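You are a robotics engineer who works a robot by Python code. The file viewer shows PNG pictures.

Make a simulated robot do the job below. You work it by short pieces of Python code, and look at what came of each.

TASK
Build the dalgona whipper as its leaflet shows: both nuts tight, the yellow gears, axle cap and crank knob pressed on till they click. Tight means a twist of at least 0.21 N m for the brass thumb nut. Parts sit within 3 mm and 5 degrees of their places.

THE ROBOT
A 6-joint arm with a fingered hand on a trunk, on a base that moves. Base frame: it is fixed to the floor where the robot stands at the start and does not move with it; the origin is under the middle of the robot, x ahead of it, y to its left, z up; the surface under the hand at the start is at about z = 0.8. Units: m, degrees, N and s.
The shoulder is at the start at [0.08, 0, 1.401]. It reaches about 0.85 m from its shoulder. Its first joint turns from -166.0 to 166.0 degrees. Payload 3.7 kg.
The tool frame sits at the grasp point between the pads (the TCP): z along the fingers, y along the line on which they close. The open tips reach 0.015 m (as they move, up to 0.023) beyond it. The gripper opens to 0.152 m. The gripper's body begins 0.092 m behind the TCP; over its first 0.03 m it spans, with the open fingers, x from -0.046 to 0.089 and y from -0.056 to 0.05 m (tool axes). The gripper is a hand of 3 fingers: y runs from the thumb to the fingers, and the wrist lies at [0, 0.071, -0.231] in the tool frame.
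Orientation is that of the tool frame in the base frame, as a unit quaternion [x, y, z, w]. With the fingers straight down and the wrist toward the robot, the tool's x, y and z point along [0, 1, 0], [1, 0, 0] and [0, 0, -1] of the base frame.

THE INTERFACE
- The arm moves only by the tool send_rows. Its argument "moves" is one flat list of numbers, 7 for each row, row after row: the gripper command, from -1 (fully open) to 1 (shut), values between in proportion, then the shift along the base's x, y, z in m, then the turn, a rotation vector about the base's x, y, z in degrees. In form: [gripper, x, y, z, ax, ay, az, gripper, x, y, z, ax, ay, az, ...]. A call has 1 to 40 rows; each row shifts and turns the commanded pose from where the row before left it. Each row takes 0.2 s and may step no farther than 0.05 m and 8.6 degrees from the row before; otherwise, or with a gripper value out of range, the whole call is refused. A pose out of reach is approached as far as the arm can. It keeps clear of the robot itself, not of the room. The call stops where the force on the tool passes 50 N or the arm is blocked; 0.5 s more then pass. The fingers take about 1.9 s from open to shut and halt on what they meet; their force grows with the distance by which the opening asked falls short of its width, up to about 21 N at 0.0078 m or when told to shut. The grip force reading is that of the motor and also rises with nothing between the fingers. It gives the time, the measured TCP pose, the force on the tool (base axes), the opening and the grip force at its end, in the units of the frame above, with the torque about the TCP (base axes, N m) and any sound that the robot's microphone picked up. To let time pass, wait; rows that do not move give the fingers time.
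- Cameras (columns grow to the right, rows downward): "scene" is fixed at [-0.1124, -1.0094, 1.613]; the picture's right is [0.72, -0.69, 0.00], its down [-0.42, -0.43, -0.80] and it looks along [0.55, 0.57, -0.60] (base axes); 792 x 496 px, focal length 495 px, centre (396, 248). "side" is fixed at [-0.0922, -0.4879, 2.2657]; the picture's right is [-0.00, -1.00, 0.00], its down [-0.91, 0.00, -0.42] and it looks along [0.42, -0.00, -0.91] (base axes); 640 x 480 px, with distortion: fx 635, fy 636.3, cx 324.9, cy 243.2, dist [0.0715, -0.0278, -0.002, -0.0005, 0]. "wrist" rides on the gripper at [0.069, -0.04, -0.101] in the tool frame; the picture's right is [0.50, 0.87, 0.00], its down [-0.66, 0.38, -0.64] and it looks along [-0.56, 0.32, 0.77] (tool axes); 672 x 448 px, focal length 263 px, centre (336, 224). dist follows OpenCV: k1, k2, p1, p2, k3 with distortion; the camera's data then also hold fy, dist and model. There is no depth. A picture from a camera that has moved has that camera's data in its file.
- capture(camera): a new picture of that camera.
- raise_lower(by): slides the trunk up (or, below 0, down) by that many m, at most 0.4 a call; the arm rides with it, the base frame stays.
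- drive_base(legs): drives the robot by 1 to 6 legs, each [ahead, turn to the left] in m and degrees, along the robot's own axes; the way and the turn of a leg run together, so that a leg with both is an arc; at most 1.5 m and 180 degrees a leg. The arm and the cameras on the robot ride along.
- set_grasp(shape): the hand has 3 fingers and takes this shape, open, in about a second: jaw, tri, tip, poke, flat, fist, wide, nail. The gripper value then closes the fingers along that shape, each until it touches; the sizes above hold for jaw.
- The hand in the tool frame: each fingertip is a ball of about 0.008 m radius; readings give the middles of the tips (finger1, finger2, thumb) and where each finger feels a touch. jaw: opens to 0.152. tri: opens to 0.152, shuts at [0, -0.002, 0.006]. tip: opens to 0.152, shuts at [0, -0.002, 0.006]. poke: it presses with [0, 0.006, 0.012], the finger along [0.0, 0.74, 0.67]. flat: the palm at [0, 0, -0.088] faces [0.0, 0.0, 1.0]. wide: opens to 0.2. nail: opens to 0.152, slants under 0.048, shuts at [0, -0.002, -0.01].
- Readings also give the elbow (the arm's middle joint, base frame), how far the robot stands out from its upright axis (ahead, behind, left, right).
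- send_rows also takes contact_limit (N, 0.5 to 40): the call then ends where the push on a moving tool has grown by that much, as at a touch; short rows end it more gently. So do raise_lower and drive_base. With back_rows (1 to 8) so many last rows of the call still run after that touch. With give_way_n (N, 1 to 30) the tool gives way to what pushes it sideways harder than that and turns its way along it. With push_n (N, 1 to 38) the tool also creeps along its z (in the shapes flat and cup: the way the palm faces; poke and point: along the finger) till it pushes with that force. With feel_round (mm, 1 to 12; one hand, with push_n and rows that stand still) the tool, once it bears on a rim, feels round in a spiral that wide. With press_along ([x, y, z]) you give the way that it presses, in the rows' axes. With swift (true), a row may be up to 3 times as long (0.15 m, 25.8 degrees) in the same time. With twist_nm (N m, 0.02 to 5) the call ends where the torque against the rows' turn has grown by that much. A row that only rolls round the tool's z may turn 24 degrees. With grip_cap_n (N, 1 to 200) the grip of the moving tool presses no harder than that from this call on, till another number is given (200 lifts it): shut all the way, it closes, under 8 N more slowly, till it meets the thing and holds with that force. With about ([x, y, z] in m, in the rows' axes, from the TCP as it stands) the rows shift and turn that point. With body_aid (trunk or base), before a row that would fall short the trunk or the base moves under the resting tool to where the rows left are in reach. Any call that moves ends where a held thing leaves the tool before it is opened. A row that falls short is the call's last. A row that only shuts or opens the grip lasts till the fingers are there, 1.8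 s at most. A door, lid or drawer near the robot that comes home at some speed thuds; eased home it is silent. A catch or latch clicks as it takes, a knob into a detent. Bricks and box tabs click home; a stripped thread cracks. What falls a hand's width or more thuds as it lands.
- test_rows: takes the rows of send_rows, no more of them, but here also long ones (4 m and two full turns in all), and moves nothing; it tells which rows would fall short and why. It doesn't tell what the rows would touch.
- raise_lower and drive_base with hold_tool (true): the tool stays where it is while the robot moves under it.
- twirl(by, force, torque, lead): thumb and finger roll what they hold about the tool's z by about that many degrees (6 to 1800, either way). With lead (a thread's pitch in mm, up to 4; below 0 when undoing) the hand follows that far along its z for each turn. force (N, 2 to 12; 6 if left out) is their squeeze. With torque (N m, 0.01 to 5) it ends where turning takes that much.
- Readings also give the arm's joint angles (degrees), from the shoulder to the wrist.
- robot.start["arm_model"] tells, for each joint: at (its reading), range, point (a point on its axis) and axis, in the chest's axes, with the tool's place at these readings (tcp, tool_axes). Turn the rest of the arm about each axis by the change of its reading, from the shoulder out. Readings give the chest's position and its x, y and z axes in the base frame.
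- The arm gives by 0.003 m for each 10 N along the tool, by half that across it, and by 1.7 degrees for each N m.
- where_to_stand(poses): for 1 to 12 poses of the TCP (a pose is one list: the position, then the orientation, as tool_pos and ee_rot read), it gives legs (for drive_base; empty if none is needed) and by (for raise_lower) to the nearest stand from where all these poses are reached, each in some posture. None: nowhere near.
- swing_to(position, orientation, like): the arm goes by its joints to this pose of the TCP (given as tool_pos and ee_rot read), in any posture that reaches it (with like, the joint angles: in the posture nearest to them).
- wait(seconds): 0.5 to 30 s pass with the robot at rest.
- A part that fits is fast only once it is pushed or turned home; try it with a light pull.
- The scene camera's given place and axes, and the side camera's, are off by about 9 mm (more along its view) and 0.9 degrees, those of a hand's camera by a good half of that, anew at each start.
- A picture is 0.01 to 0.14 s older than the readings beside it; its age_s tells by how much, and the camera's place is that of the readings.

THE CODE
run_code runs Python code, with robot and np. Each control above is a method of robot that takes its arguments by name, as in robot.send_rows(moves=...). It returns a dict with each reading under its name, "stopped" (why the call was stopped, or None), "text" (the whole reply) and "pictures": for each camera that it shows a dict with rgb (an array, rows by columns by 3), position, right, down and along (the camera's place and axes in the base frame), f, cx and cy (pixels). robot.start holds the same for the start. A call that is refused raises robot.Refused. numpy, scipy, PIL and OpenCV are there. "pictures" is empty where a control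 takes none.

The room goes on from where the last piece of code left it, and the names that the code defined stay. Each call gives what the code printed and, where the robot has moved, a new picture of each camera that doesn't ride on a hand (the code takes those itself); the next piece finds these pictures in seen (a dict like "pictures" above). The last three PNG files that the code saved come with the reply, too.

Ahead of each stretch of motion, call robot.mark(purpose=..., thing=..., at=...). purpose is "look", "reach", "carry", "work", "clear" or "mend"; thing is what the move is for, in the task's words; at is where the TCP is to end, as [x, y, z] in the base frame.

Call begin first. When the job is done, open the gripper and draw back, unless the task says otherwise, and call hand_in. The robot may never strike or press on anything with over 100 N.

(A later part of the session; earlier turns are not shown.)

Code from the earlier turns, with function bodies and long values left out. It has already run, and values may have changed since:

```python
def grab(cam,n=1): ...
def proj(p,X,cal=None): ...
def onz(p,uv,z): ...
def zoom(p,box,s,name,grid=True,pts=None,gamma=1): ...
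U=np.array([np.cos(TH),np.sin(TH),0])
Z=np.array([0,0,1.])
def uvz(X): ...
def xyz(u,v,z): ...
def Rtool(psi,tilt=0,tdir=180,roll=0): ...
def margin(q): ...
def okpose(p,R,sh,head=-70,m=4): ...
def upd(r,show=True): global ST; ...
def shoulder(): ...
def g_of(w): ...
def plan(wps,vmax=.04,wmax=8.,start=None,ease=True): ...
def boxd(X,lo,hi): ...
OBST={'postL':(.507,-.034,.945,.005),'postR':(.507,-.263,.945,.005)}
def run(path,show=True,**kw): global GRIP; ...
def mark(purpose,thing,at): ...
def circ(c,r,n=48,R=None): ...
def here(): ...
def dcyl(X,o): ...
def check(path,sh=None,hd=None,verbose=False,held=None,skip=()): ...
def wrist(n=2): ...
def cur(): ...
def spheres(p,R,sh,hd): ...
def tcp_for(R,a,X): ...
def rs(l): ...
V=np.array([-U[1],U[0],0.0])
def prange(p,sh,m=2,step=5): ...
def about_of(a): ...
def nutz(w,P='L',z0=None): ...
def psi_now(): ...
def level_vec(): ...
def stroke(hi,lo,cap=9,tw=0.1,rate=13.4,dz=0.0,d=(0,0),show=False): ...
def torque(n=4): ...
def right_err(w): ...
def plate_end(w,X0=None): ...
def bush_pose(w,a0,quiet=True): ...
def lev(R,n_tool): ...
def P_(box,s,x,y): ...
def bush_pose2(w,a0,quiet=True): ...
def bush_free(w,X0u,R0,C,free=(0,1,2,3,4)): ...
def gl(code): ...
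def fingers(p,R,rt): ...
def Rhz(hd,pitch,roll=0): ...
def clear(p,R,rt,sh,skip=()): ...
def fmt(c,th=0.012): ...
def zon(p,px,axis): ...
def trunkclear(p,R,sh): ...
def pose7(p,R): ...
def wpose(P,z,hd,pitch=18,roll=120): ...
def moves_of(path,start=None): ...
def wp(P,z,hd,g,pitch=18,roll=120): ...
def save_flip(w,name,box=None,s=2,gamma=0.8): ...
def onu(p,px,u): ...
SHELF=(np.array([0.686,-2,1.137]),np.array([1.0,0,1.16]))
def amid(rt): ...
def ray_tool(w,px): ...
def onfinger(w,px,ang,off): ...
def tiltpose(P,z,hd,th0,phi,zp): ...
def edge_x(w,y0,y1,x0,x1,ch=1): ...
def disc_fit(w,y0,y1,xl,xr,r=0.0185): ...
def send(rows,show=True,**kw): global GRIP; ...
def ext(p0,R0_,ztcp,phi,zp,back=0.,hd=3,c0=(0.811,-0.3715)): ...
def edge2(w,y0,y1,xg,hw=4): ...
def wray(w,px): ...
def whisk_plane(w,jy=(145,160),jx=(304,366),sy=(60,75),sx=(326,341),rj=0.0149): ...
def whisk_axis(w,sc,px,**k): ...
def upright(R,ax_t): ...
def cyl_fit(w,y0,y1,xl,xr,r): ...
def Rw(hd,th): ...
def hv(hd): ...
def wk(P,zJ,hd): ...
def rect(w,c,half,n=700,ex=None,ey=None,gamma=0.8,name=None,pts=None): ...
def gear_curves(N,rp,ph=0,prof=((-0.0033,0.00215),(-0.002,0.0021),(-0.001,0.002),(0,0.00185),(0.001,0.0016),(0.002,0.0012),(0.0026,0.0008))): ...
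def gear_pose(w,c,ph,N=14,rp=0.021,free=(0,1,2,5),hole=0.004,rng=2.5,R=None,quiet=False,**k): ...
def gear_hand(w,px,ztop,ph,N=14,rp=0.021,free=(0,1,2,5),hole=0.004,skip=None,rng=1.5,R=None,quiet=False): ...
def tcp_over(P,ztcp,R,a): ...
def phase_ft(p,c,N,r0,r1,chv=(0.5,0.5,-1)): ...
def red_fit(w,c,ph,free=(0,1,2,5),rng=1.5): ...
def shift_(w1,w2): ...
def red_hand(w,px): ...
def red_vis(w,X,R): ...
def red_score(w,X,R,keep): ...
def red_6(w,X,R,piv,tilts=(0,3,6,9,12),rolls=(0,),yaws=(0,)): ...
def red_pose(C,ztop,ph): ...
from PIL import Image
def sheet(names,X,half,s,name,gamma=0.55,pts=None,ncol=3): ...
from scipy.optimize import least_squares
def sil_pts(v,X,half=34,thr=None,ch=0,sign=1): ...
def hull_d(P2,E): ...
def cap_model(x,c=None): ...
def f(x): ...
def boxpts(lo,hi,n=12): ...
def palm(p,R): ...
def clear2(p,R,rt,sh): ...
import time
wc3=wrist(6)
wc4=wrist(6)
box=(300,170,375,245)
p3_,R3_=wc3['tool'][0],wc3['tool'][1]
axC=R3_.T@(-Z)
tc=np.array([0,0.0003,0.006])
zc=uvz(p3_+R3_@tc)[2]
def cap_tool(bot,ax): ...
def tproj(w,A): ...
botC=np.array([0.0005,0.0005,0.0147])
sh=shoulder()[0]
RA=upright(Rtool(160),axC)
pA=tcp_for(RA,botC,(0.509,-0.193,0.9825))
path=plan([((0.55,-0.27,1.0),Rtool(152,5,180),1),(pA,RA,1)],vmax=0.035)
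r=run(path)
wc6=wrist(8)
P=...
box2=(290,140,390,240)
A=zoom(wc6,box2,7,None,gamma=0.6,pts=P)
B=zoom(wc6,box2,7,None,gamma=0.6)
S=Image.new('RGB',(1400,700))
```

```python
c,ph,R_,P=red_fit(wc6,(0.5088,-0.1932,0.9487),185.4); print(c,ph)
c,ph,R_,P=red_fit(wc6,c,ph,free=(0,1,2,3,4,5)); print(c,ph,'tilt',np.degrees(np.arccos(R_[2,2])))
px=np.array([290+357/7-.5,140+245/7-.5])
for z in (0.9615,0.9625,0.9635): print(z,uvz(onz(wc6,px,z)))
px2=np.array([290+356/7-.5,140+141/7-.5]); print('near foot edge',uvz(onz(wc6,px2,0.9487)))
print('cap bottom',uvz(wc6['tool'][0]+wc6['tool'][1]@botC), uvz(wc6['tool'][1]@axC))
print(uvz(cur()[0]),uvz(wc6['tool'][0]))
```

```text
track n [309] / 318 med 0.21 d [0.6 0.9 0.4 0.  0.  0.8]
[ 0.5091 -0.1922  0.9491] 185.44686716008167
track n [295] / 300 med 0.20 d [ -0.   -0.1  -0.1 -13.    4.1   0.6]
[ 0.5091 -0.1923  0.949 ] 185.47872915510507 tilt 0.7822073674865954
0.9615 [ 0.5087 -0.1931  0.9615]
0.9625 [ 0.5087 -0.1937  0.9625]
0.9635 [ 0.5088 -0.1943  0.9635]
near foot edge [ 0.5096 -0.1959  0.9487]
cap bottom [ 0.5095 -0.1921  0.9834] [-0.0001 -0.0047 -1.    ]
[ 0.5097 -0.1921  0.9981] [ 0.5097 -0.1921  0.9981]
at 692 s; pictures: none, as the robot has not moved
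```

```python
r=send([(None,(-0.0002,0,-0.005)),(None,(-0.0002,0,-0.007)),(None,(0,0,-0.005)),(None,(0,0,-0.002))])
wc7=wrist(8)
def caprel(w,bot=None,c0=(0.5091,-0.1922,0.9489),ph0=185.4):
    bot=botC if bot is None else bot
    c,ph,R_,P=red_fit(w,c0,ph0); b=uvz(w['tool'][0]+w['tool'][1]@bot)
    print('gear',c,round(ph,1),'held bottom',b,'diff mm',((c-b)*1000).round(1)); return c,b
c,b=caprel(wc7)
zoom(wc7,box2,9,'a.png',gamma=0.6,pts=np.vstack([tproj(wc7,cap_tool(botC,axC)),proj(wc7,circ((c[0],c[1],c[2]),0.004,24))]))
```

```text
t 693.1 stop None | uvz [ 0.5091 -0.1926  0.9799] psi 159.9 zaxis [ 0.031  0.026 -0.999] F [0.2 0.1 0.1] T [ 0.019  0.007 -0.02 ] w 0.0128 gf 4.9 q [-73.5, -9.6, 0.0, 124.0, -26.1, -81.9, -139.7] ch 1.473
    fingertips: [[0.0127, 0.0068, 0.006], [-0.0118, 0.0069, 0.0059], [-0.0001, -0.013, 0.0061]]
    touch: [[0.0071, 0.0038, 0.0047], [-0.0069, 0.0044, 0.005], [0.0005, -0.0067, 0.0056]]
    joints allow a turn about the tool's z of: [50.0, -20.0]
track n [295] / 306 med 0.21 d [ 0.6 -0.1  0.4  0.   0.   0.3]
gear [ 0.5097 -0.192   0.9493] 185.4 held bottom [ 0.509  -0.193   0.9648] diff mm [  0.7   0.9 -15.5]
at 693 s; pictures: scene, side, a.png
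```

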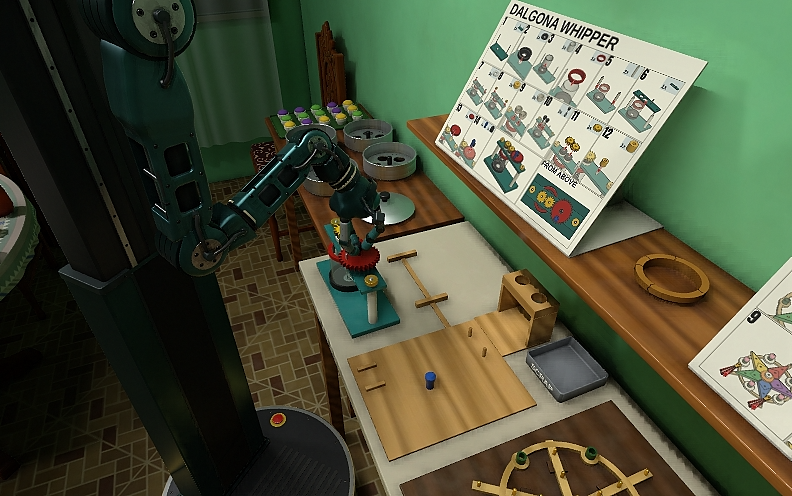

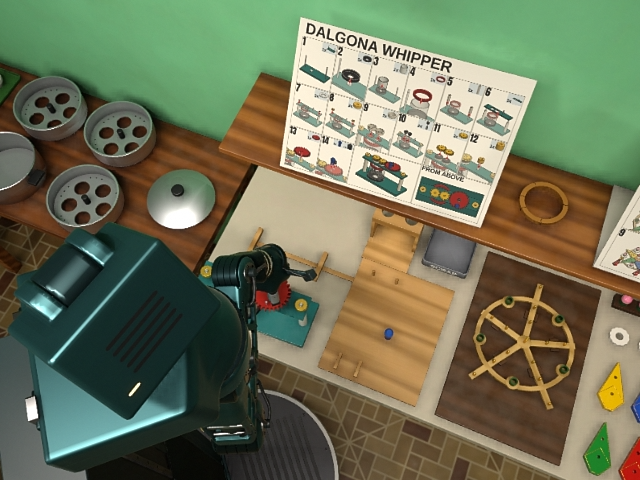

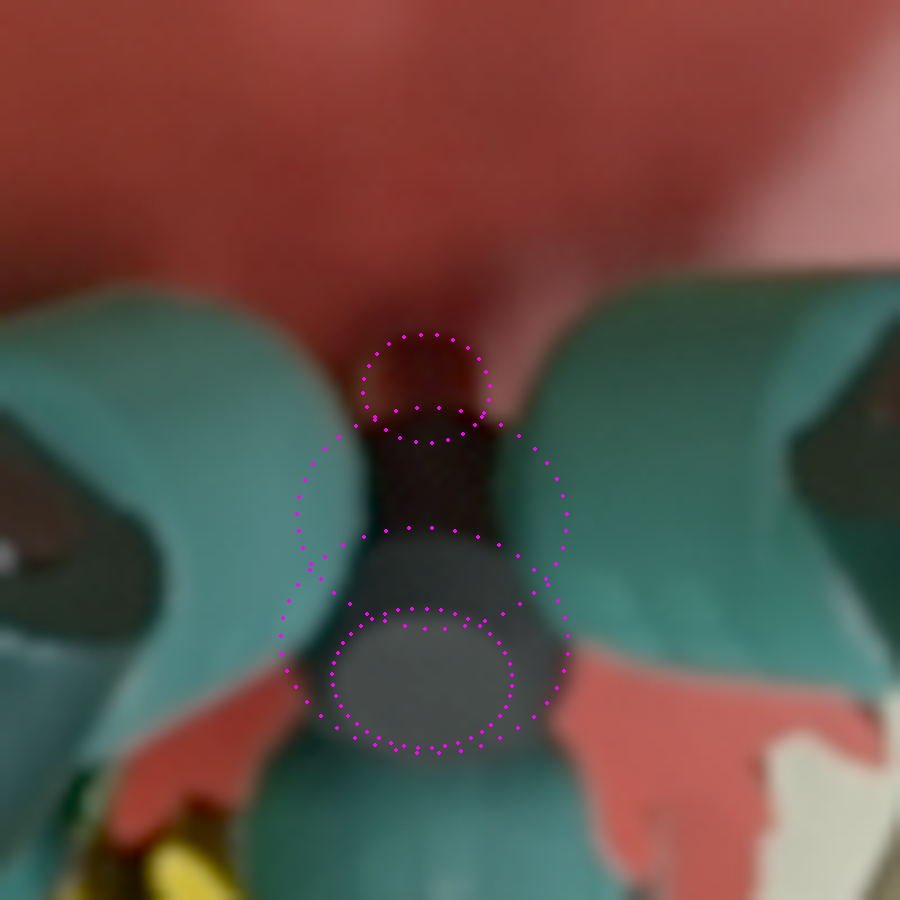

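```python
r=send([(None,(0.0006,0.0005,-0.0015))]+[(None,(0,0,-0.002))]*6,contact_limit=2)
wc8=wrist(6); c,b=caprel(wc8)
zoom(wc8,box2,9,'a.png',gamma=0.6,pts=np.vstack([tproj(wc8,cap_tool(botC,axC)),proj(wc8,circ((c[0],c[1],c[2]),0.004,24))]))
```

```text
t 695.0 stop None | uvz [ 0.5094 -0.1922  0.9664] psi 159.9 zaxis [ 0.031  0.026 -0.999] F [0.7 0.5 1.5] T [-0.025 -0.02   0.03 ] w 0.0122 gf 4.8 q [-73.5, -10.0, 0.0, 121.5, -26.3, -79.2, -138.3] ch 1.473
    fingertips: [[0.0113, 0.0062, 0.005], [-0.0094, 0.0067, 0.0053], [-0.0009, -0.0109, 0.0046]]
    joints allow a turn about the tool's z of: [50.0, -20.0]
track n [298] / 306 med 0.20 d [-0.2  0.1 -0.3  0.   0.   0.7]
gear [ 0.5089 -0.1922  0.9486] 185.4 held bottom [ 0.5093 -0.1924  0.9512] diff mm [-0.4  0.2 -2.6]
at 696 s; pictures: scene, side, a.png
```

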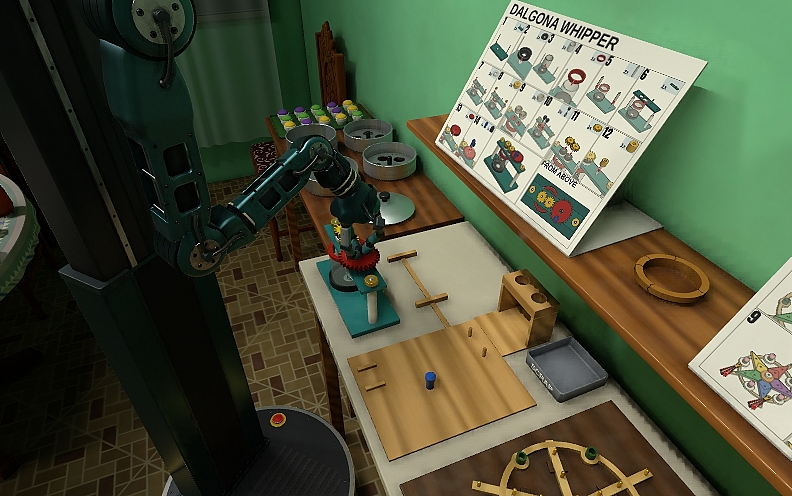

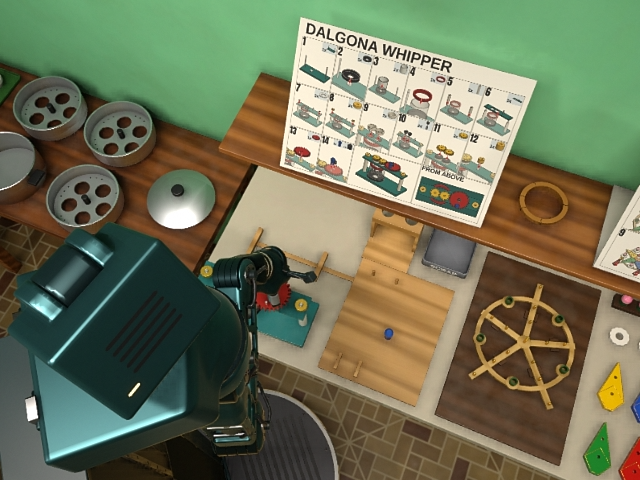

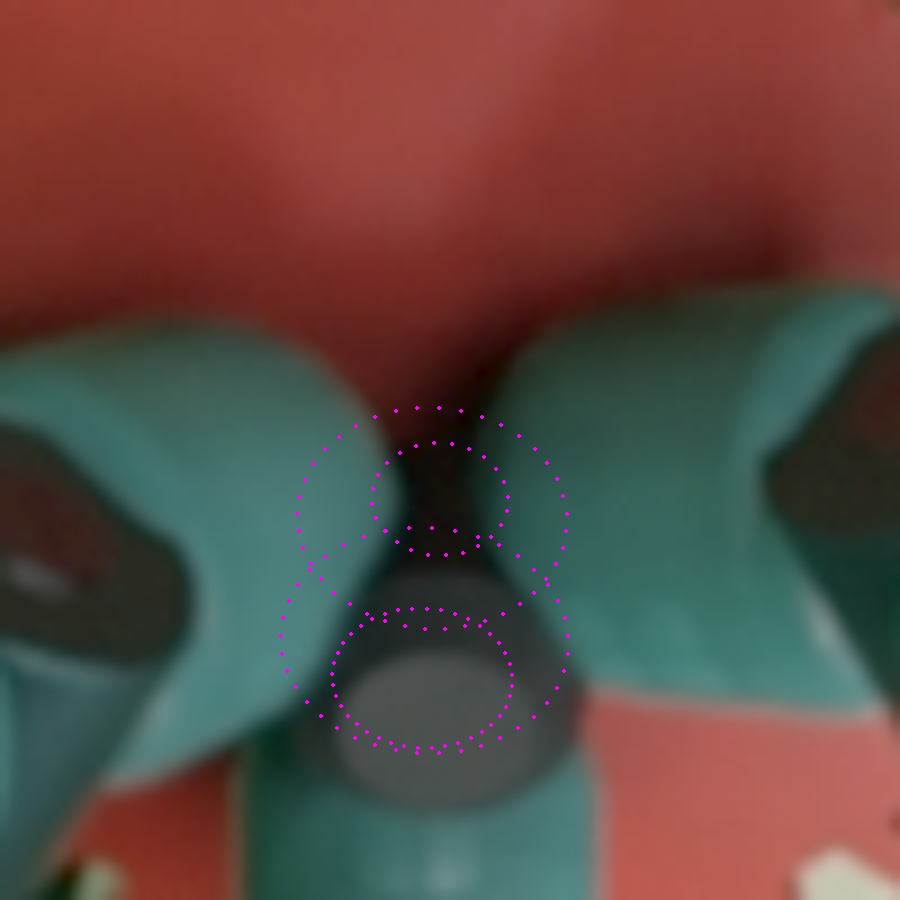

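```python
print(r['text'])
rr=robot.capture(camera='wrist'); print(rr['text'])
wc9=wrist(10)
zoom(wc9,box2,9,'a.png',gamma=0.45)
sc9=grab('scene',10); zoom(sc9,(325,215,395,285),12,'b.png',gamma=0.6)
```

```text
t: 695.0
tool_pos: [0.4098, -0.3584, 0.9664]
ee_rot: [-0.418, 0.908, -0.002, 0.02]
contact_force: [0.8, 0.2, 1.5]
ft_torque: [-0.03, -0.01, 0.03]
grip_width: 0.0122
grip_force: 4.8
shape: tip
fingertips: [[0.0113, 0.0062, 0.005], [-0.0094, 0.0067, 0.0053], [-0.0009, -0.0109, 0.0046]]
joint angles: [-73.5, -10.0, 0.0, 121.5, -26.3, -79.2, -138.3]
elbow: [0.094, -0.3281, 1.1296]
joints allow a turn about the tool's z of: [50.0, -20.0]
trunk travel left (down, up): [-0.835, 0.005]
robot x, y, heading: [0.0889, -0.2521, -70.9]
stands out: [0.305, 0.268, 0.313, 0.304]
chest position: [0.0895, -0.2526, 1.4731]
chest axes: [[0.3342, -0.9425, 0.0], [0.9425, 0.3342, 0.0], [0.0, 0.0, 1.0]]
taken
at 701 s; pictures: a.png, b.png
```

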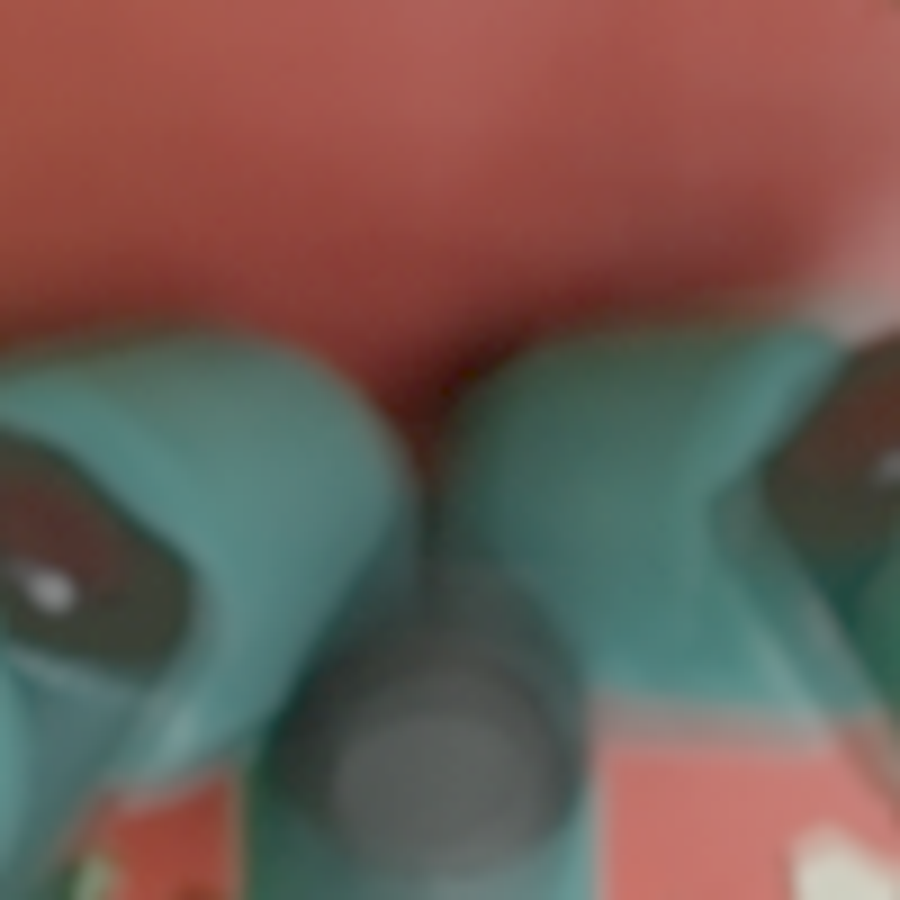

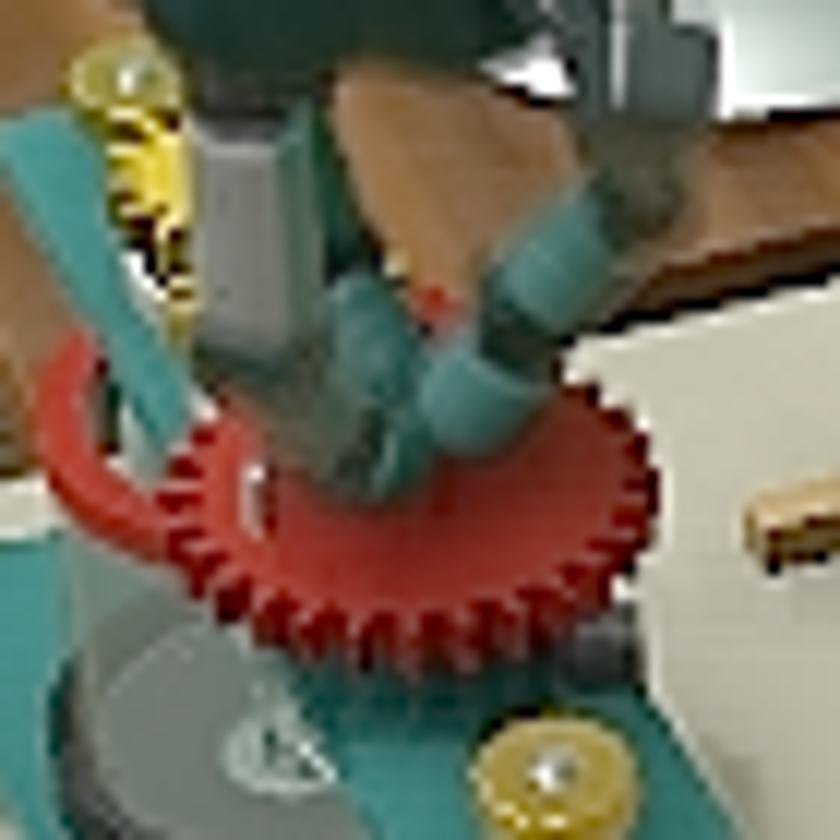

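```python
wc10=wrist(6)
Image.fromarray(wc10['rgb']).resize((1344,896),Image.LANCZOS).save('w.png')
sc10=grab('scene',8); zoom(sc10,(305,215,425,345),8,'b.png',gamma=0.6)
sd10=grab('side',8); zoom(sd10,(220,250,350,360),8,'c.png',gamma=0.7)
```

```text
at 707 s; pictures: w.png, b.png, c.png
```

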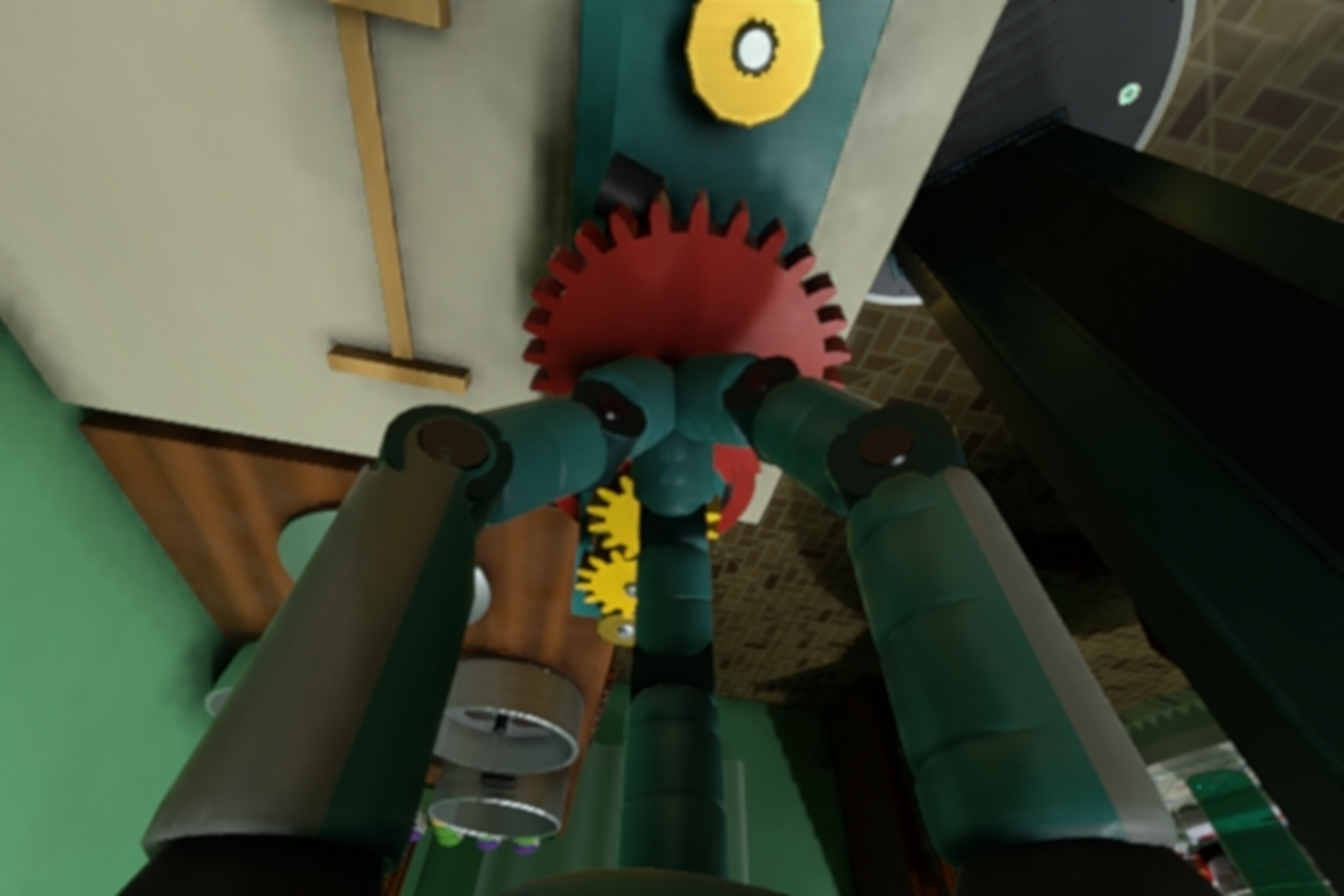

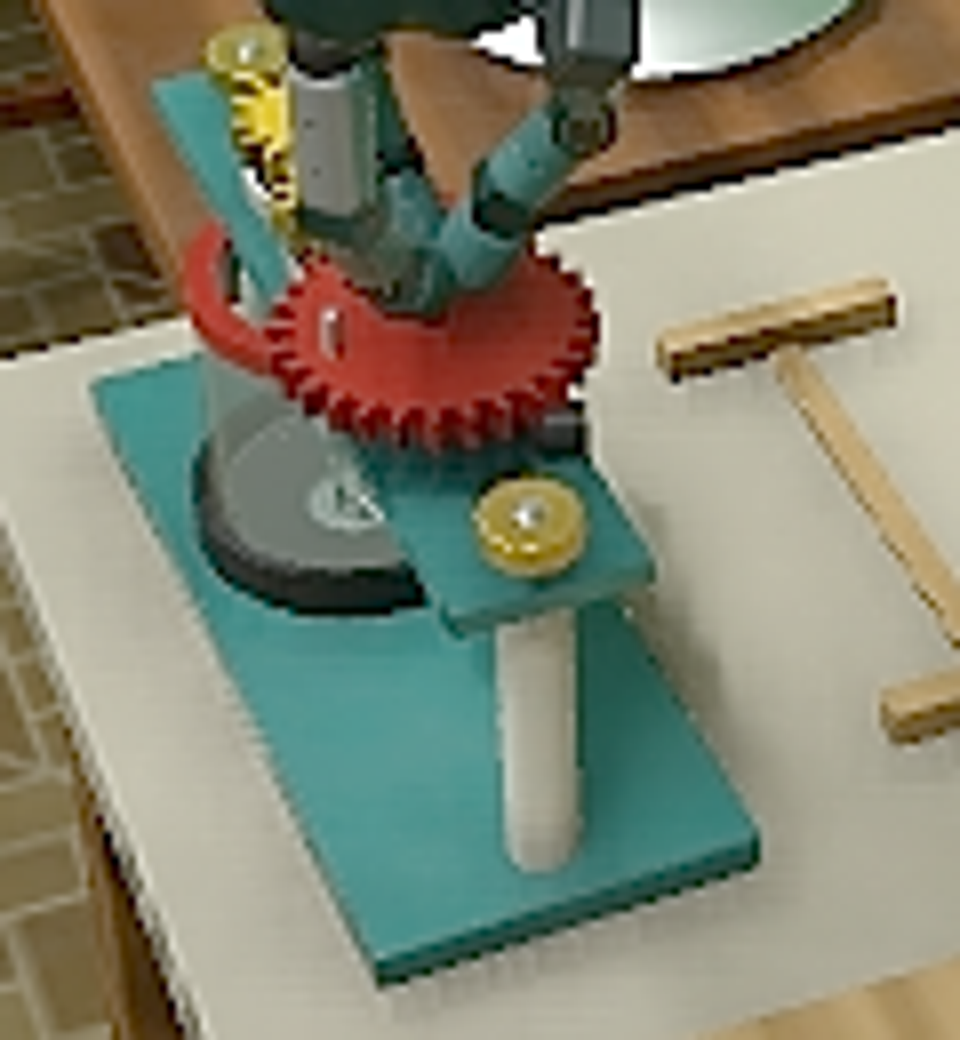

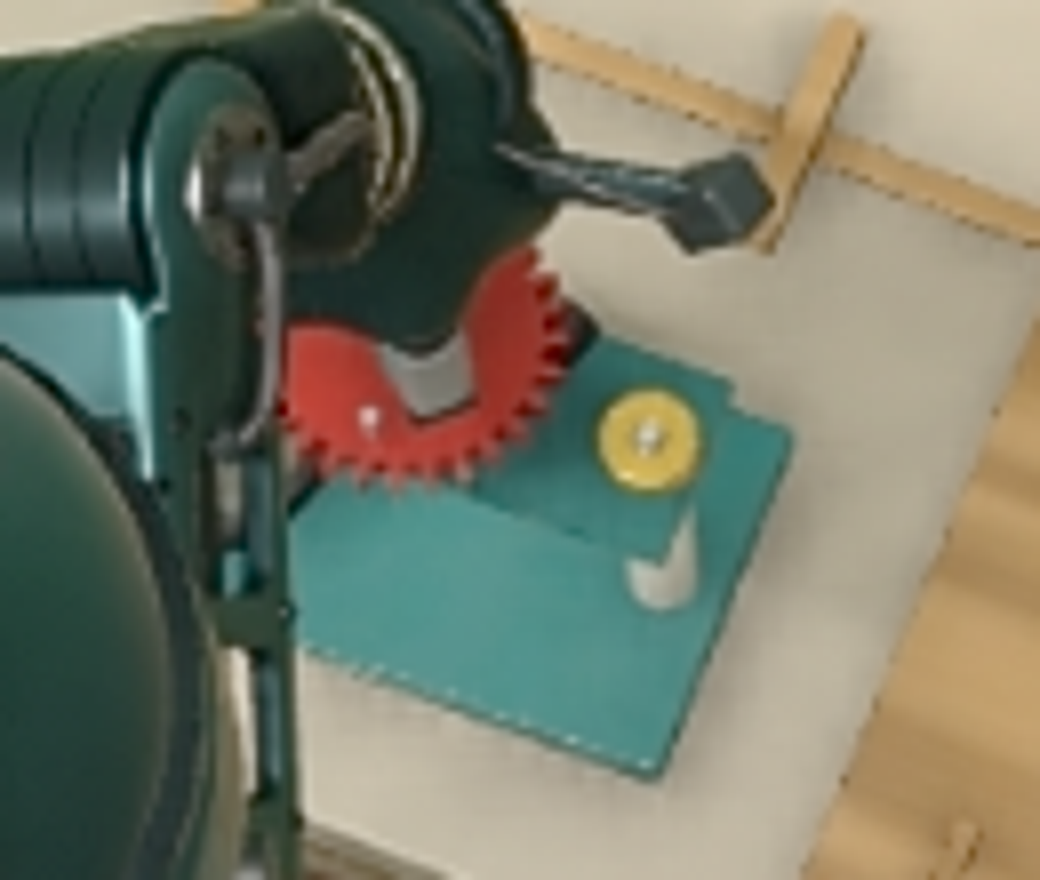

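```python
ims=[]
for i in range(4):
    w_=wrist(3); ims.append(zoom(w_,(275,55,365,135),7,None,gamma=0.5)); time.sleep(1.0)
S=Image.new('RGB',(1260,1120))
for i,im in enumerate(ims): S.paste(im,((i%2)*630,(i//2)*560))
S.save('a.png'); wc11=w_
print(uvz(onz(wc11,np.array([314,93.]),0.932)))
```

```text
[ 0.5298 -0.2338  0.932 ]
at 714 s; pictures: a.png
```

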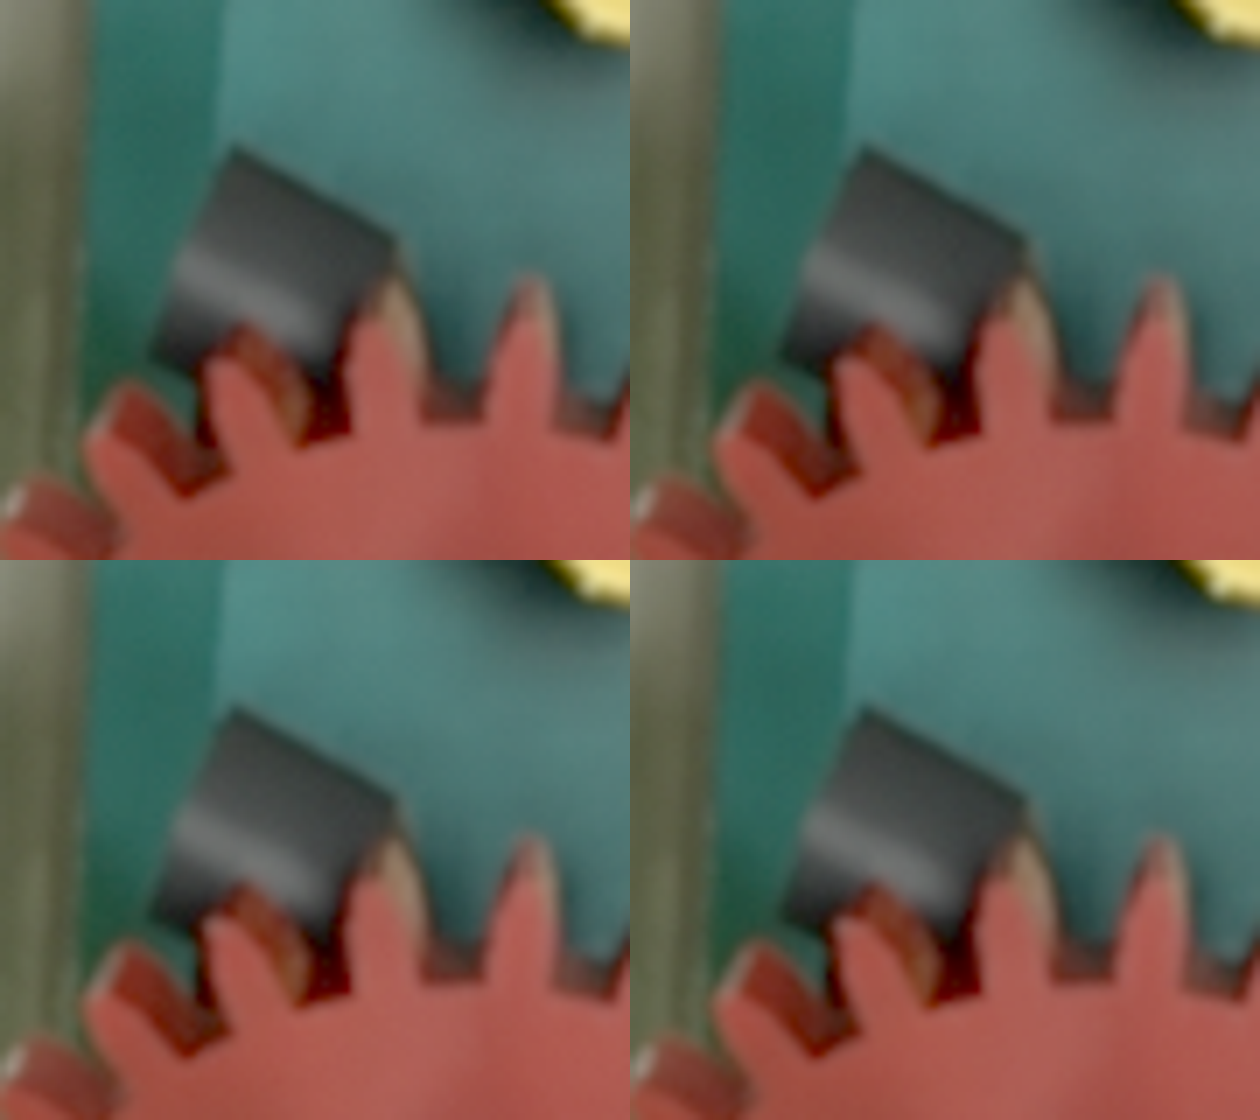

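```python
def cap_world(b,a,n=40):
    """b: mouth centre xyz, a: unit vector from closed end to mouth"""
    e1=np.cross(a,[0.01,0.02,1]); e1/=np.linalg.norm(e1); e2=np.cross(a,e1); t=np.linspace(0,2*np.pi,n,endpoint=False); C=np.cos(t)[:,None]*e1+np.sin(t)[:,None]*e2
    return np.vstack([b+0.0078*C,b-a*0.0116+0.0078*C,b-a*0.0148+0.0048*C])
E=np.array([[235,148],[275,172],[320,196],[360,220],[397,241],[215,197],[195,247],[175,298],[152,358],[172,368],[190,378]])/7+np.array([275,55])-.5
def lying(x,z=0.9245+0.0078):
    a=np.cos(np.radians(x[2]))*U+np.sin(np.radians(x[2]))*V
    return xyz(x[0],x[1],z),a
def f(x):
    return hull_d(proj(wc11,cap_world(*lying(x))),E)
s=least_squares(f,[0.535,-0.236,-20],x_scale=[.001,.001,3]); xl=s.x; print(xl,s.fun.round(2))
b_,a_=lying(xl); print('mouth',uvz(b_),'centre',uvz(b_-a_*0.0074),'top',uvz(b_-a_*0.0148))
zoom(wc11,(275,55,365,135),10,'a.png',gamma=0.5,pts=proj(wc11,cap_world(b_,a_)))
pl=np.array([xyz(0.537,v,0.9245) for v in np.linspace(-0.28,-0.2,30)]+[xyz(u,-0.28,0.9245) for u in np.linspace(0.481,0.537,20)]+[xyz(0.481,v,0.9245) for v in np.linspace(-0.28,-0.2,30)])
rect(wc11,xyz(0.515,-0.24,0.9245),0.05,900,name='b.png',gamma=0.6,pts=np.vstack([pl,circ((0.5083,-0.2646,0.9245),0.014),circ((0.509,-0.1922,0.9245),0.045,100)]))
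zoom(sc10,(345,245,400,300),16,'c.png',gamma=0.6,pts=proj(sc10,cap_world(b_,a_,16)))
```

```text
[  0.5357  -0.234  -21.4404] [ 0.82 -1.66 -0.94 -0.62  0.06  0.29 -0.25 -0.83 -0.94 -1.22 -1.35]
mouth [ 0.5357 -0.234   0.9323] centre [ 0.5288 -0.2313  0.9323] top [ 0.5219 -0.2286  0.9323]
at 714 s; pictures: a.png, b.png, c.png
```

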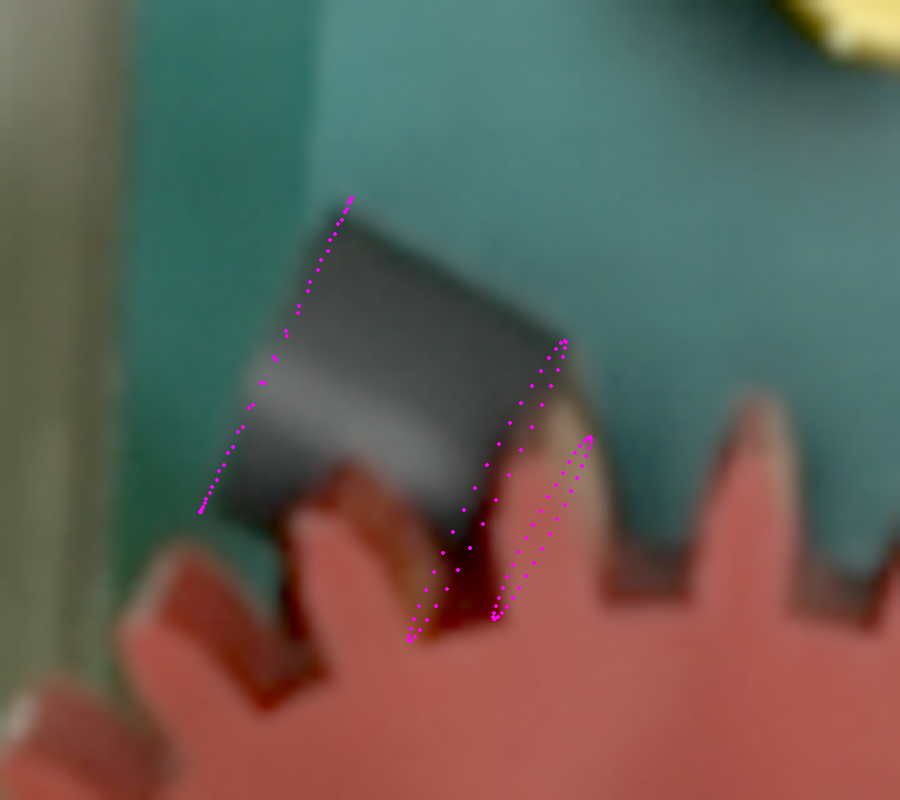

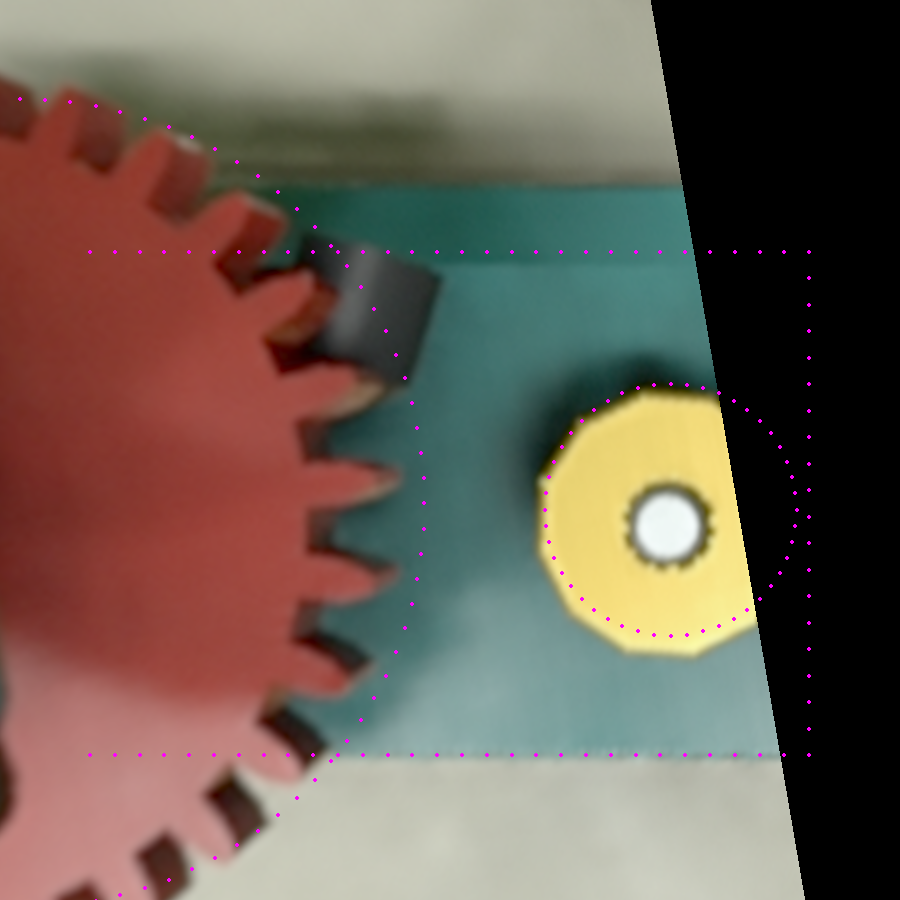

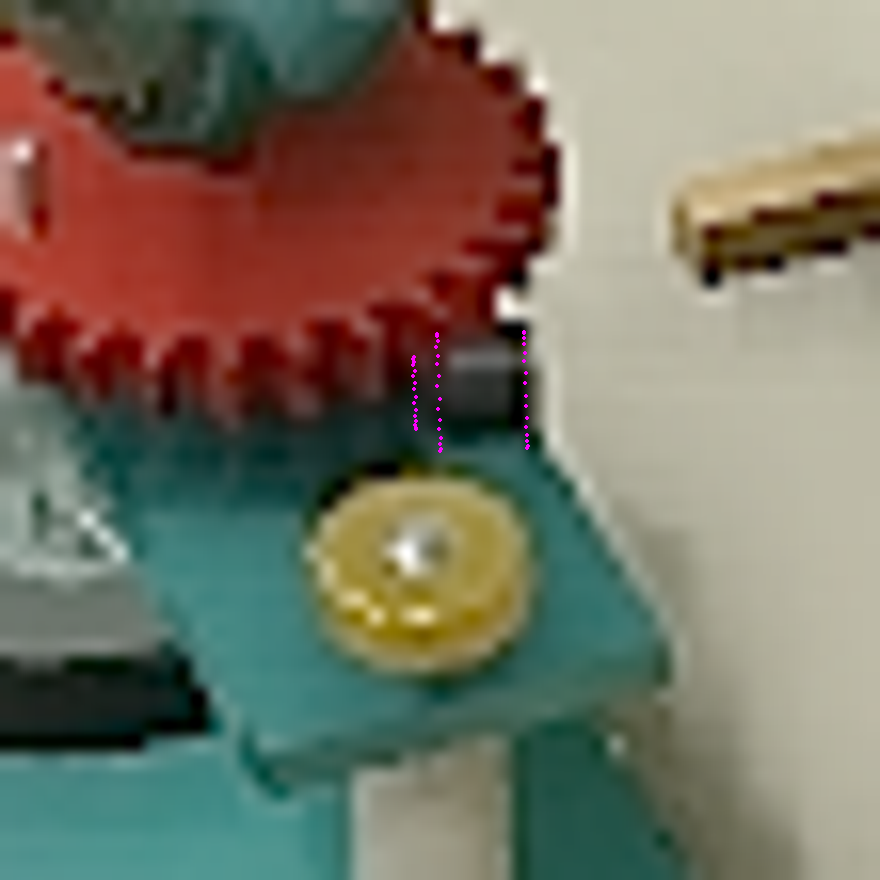

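```python
for px in [(348,358),(470,319),(535,404),(389,459),(358,370),(376,365),(365,389),(385,384)]:
    print(px,uvz(onz(sc10,np.array(px,float),0.8066)).round(3))
sh=shoulder()[0]
print('cap pick psi',prange((0.525,-0.229,0.939),sh))
print('pin',prange((0.48,-0.195,0.965),sh),prange((0.48,-0.195,0.99),sh))
for p in [(0.53,-0.36,0.83),(0.58,-0.36,0.83),(0.6,-0.36,0.83),(0.6,-0.40,0.83)]: print(p,prange(p,sh))
```

```text
(348, 358) [ 0.425 -0.334  0.807]
(470, 319) [ 0.712 -0.341  0.807]
(535, 404) [ 0.711 -0.583  0.807]
(389, 459) [ 0.416 -0.571  0.807]
(358, 370) [ 0.433 -0.372  0.807]
(376, 365) [ 0.471 -0.375  0.807]
(365, 389) [ 0.43  -0.42   0.807]
(385, 384) [ 0.47  -0.425  0.807]
cap pick psi [(95, 175), (195, 280)]
pin [(115, 185), (205, 280)] [(120, 185), (205, 270)]
(0.53, -0.36, 0.83) [(10, 155), (170, 315)]
(0.58, -0.36, 0.83) [(0, 155), (175, 355)]
(0.6, -0.36, 0.83) [(35, 160), (175, 295)]
(0.6, -0.4, 0.83) [(40, 155), (170, 280)]
at 714 s; pictures: none, as the robot has not moved
```

```python
def clear3(p,R,rt,sh,skip=()):
    q=okpose(p,R,sh,-70.5,0)
    if q is None: return None
    S=spheres(p,R,sh,-70.5)[1][1:]+palm(p,R); F=fingers(p,R,rt)
    X=uvz(np.array([a for a,b in S])); rr=np.array([b for a,b in S])
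    o={'body_tray':(boxd(X,np.array([0.41,-2,0.7]),np.array([1,0.03,0.8166]))-rr).min()}
    XF=uvz(np.array([a for a,b in F])); rf=np.array([b for a,b in F])
    o['fing_tray']=(XF[:,2]-rf-0.8066).min()
    X=np.vstack([X,XF]); rr=np.r_[rr,rf]
    o['shelf']=(boxd(X,*SHELF)-rr).min()
    for k,v in OBST.items():
        if k in skip: continue
        o[k]=((boxd(X,np.array(v[0]),np.array(v[1])) if len(v)==2 else dcyl(X,v))-rr).min()
    return q,o
apc=np.array([-0.866,-0.5,0])*0.0078+np.array([0,0,0.006])   # pinch midpoint (thumb+finger2), finger1 is the third
for ch in (1.473,1.42,1.38):
  shx=sh.copy(); shx[2]=ch
  for P in [(0.56,-0.38),(0.62,-0.38),(0.62,-0.45),(0.62,-0.52),(0.55,-0.53),(0.49,-0.5)]:
    out=[]
    for hd in range(-180,180,15):
        R=Rhz(hd,30,-120); p=xyz(*tcp_for(R,apc,(*P,0.818)))
        c=clear3(p,R,0.0156,shx)
        if c and margin(c[0])>5:
            m=min(v for k,v in c[1].items() if k!='fing_tray')
            if m>0.005: out.append((hd,round(margin(c[0])),int(c[0][6]),round(m*1000)))
    print(ch,P,out)
```

```text
1.473 (0.56, -0.38) [(0, 39, -27, 7), (15, 27, -39, 15)]
1.473 (0.62, -0.38) [(-15, 37, -8, 10), (0, 29, -23, 7)]
1.473 (0.62, -0.45) [(-60, 33, 87, 13)]
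1.473 (0.62, -0.52) []
1.473 (0.55, -0.53) [(-90, 13, 159, 11), (-15, 19, -30, 9)]
1.473 (0.49, -0.5) [(-75, 48, 100, 11), (-60, 50, 16, 17), (-45, 48, -6, 17), (-30, 43, -21, 18), (-15, 33, -33, 23), (0, 19, -45, 27)]
1.42 (0.56, -0.38) [(-120, 7, -165, 10), (0, 30, -16, 7), (15, 18, -28, 15)]
1.42 (0.62, -0.38) [(-15, 54, 4, 10), (0, 37, -11, 7)]
1.42 (0.62, -0.45) [(-90, 12, 159, 8), (-60, 53, 88, 13), (15, 22, -33, 7)]
1.42 (0.62, -0.52) []
1.42 (0.55, -0.53) [(-90, 35, 137, 11), (-15, 31, -18, 9), (0, 22, -32, 17)]
1.42 (0.49, -0.5) [(-75, 49, 95, 11), (-60, 47, 34, 17), (-45, 49, 5, 17), (-30, 38, -10, 18), (-15, 23, -23, 23), (0, 14, -35, 27), (15, 10, -48, 23)]
1.38 (0.56, -0.38) [(-135, 10, -162, 17), (0, 24, -10, 7), (15, 11, -22, 15)]
1.38 (0.62, -0.38) [(-120, 6, -166, 6), (-15, 48, 11, 10), (0, 31, -3, 7)]
1.38 (0.62, -0.45) [(-60, 58, 88, 13), (15, 15, -25, 7)]
1.38 (0.62, -0.52) [(-105, 12, 159, 6)]
1.38 (0.55, -0.53) [(-90, 43, 128, 11), (-15, 24, -10, 9), (0, 14, -24, 17), (15, 9, -39, 17)]
1.38 (0.49, -0.5) [(-75, 46, 94, 11), (-60, 45, 42, 17), (-45, 46, 13, 17), (-30, 32, -3, 18), (-15, 17, -16, 23), (0, 7, -28, 27)]
at 714 s; pictures: none, as the robot has not moved
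```

```python
mark('mend','red gear',(0.4795,-0.1948,0.965))
gP=g_of(0.022)
h=here()
r=send([(gP,(0,0,0))],show=False)
path=plan([((h[0]-0.002,h[1],0.984),Rtool(156),gP),((0.485,-0.1945,0.987),Rtool(130),gP),((0.4797,-0.1950,0.980),Rtool(123.4),gP)],vmax=0.012,wmax=8)
check(path); r=run(path)
wp1=wrist(6)
Image.fromarray(wp1['rgb']).resize((1344,896),Image.LANCZOS).save('w.png')
c,ph,R_,P=red_fit(wp1,(0.5091,-0.1922,0.9487),185.4); print(c,ph)
pin=c[:2]+0.030*np.array([np.cos(np.radians(ph)),np.sin(np.radians(ph))]); print('pin',pin)
zoom(wp1,(290,140,390,240),9,'a.png',gamma=0.7,pts=np.vstack([proj(wp1,circ((*pin,c[2]),0.0032,20)),proj(wp1,circ((*pin,c[2]+0.014),0.0032,20))]))
```

```text
rows 6 min shelf,table,obst,margin [0.132 0.218 0.009 7.271] {'axle': 0.011, 'red': 0.016, 'pin': 0.009} max dq [2. 1. 0. 1. 4. 6. 7.] end q [ -81.   -6.    0.  121.  -42. -108. -109.]
t 717.7 stop None | uvz [ 0.4783 -0.1959  0.9683] psi 123.2 zaxis [ 0.001  0.007 -1.   ] F [-0.4  0.1  0. ] T [ 0.025  0.02  -0.01 ] w 0.023 gf 0.1 q [-80.6, -6.5, 0.0, 119.1, -41.4, -105.4, -106.5] ch 1.473
    fingertips: [[0.0164, 0.0103, 0.0066], [-0.0178, 0.0103, 0.0059], [0.0004, -0.0186, 0.0062]]
    joints allow a turn about the tool's z of: [10.0, -60.0]
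track n [181] / 249 med 0.91 d [ -5.4  -2.6   9.6   0.    0.  -11.6]
[ 0.505  -0.1965  0.9583] 184.7359019149826
pin [ 0.4751 -0.199 ]
at 718 s; pictures: scene, side, w.png, a.png
```

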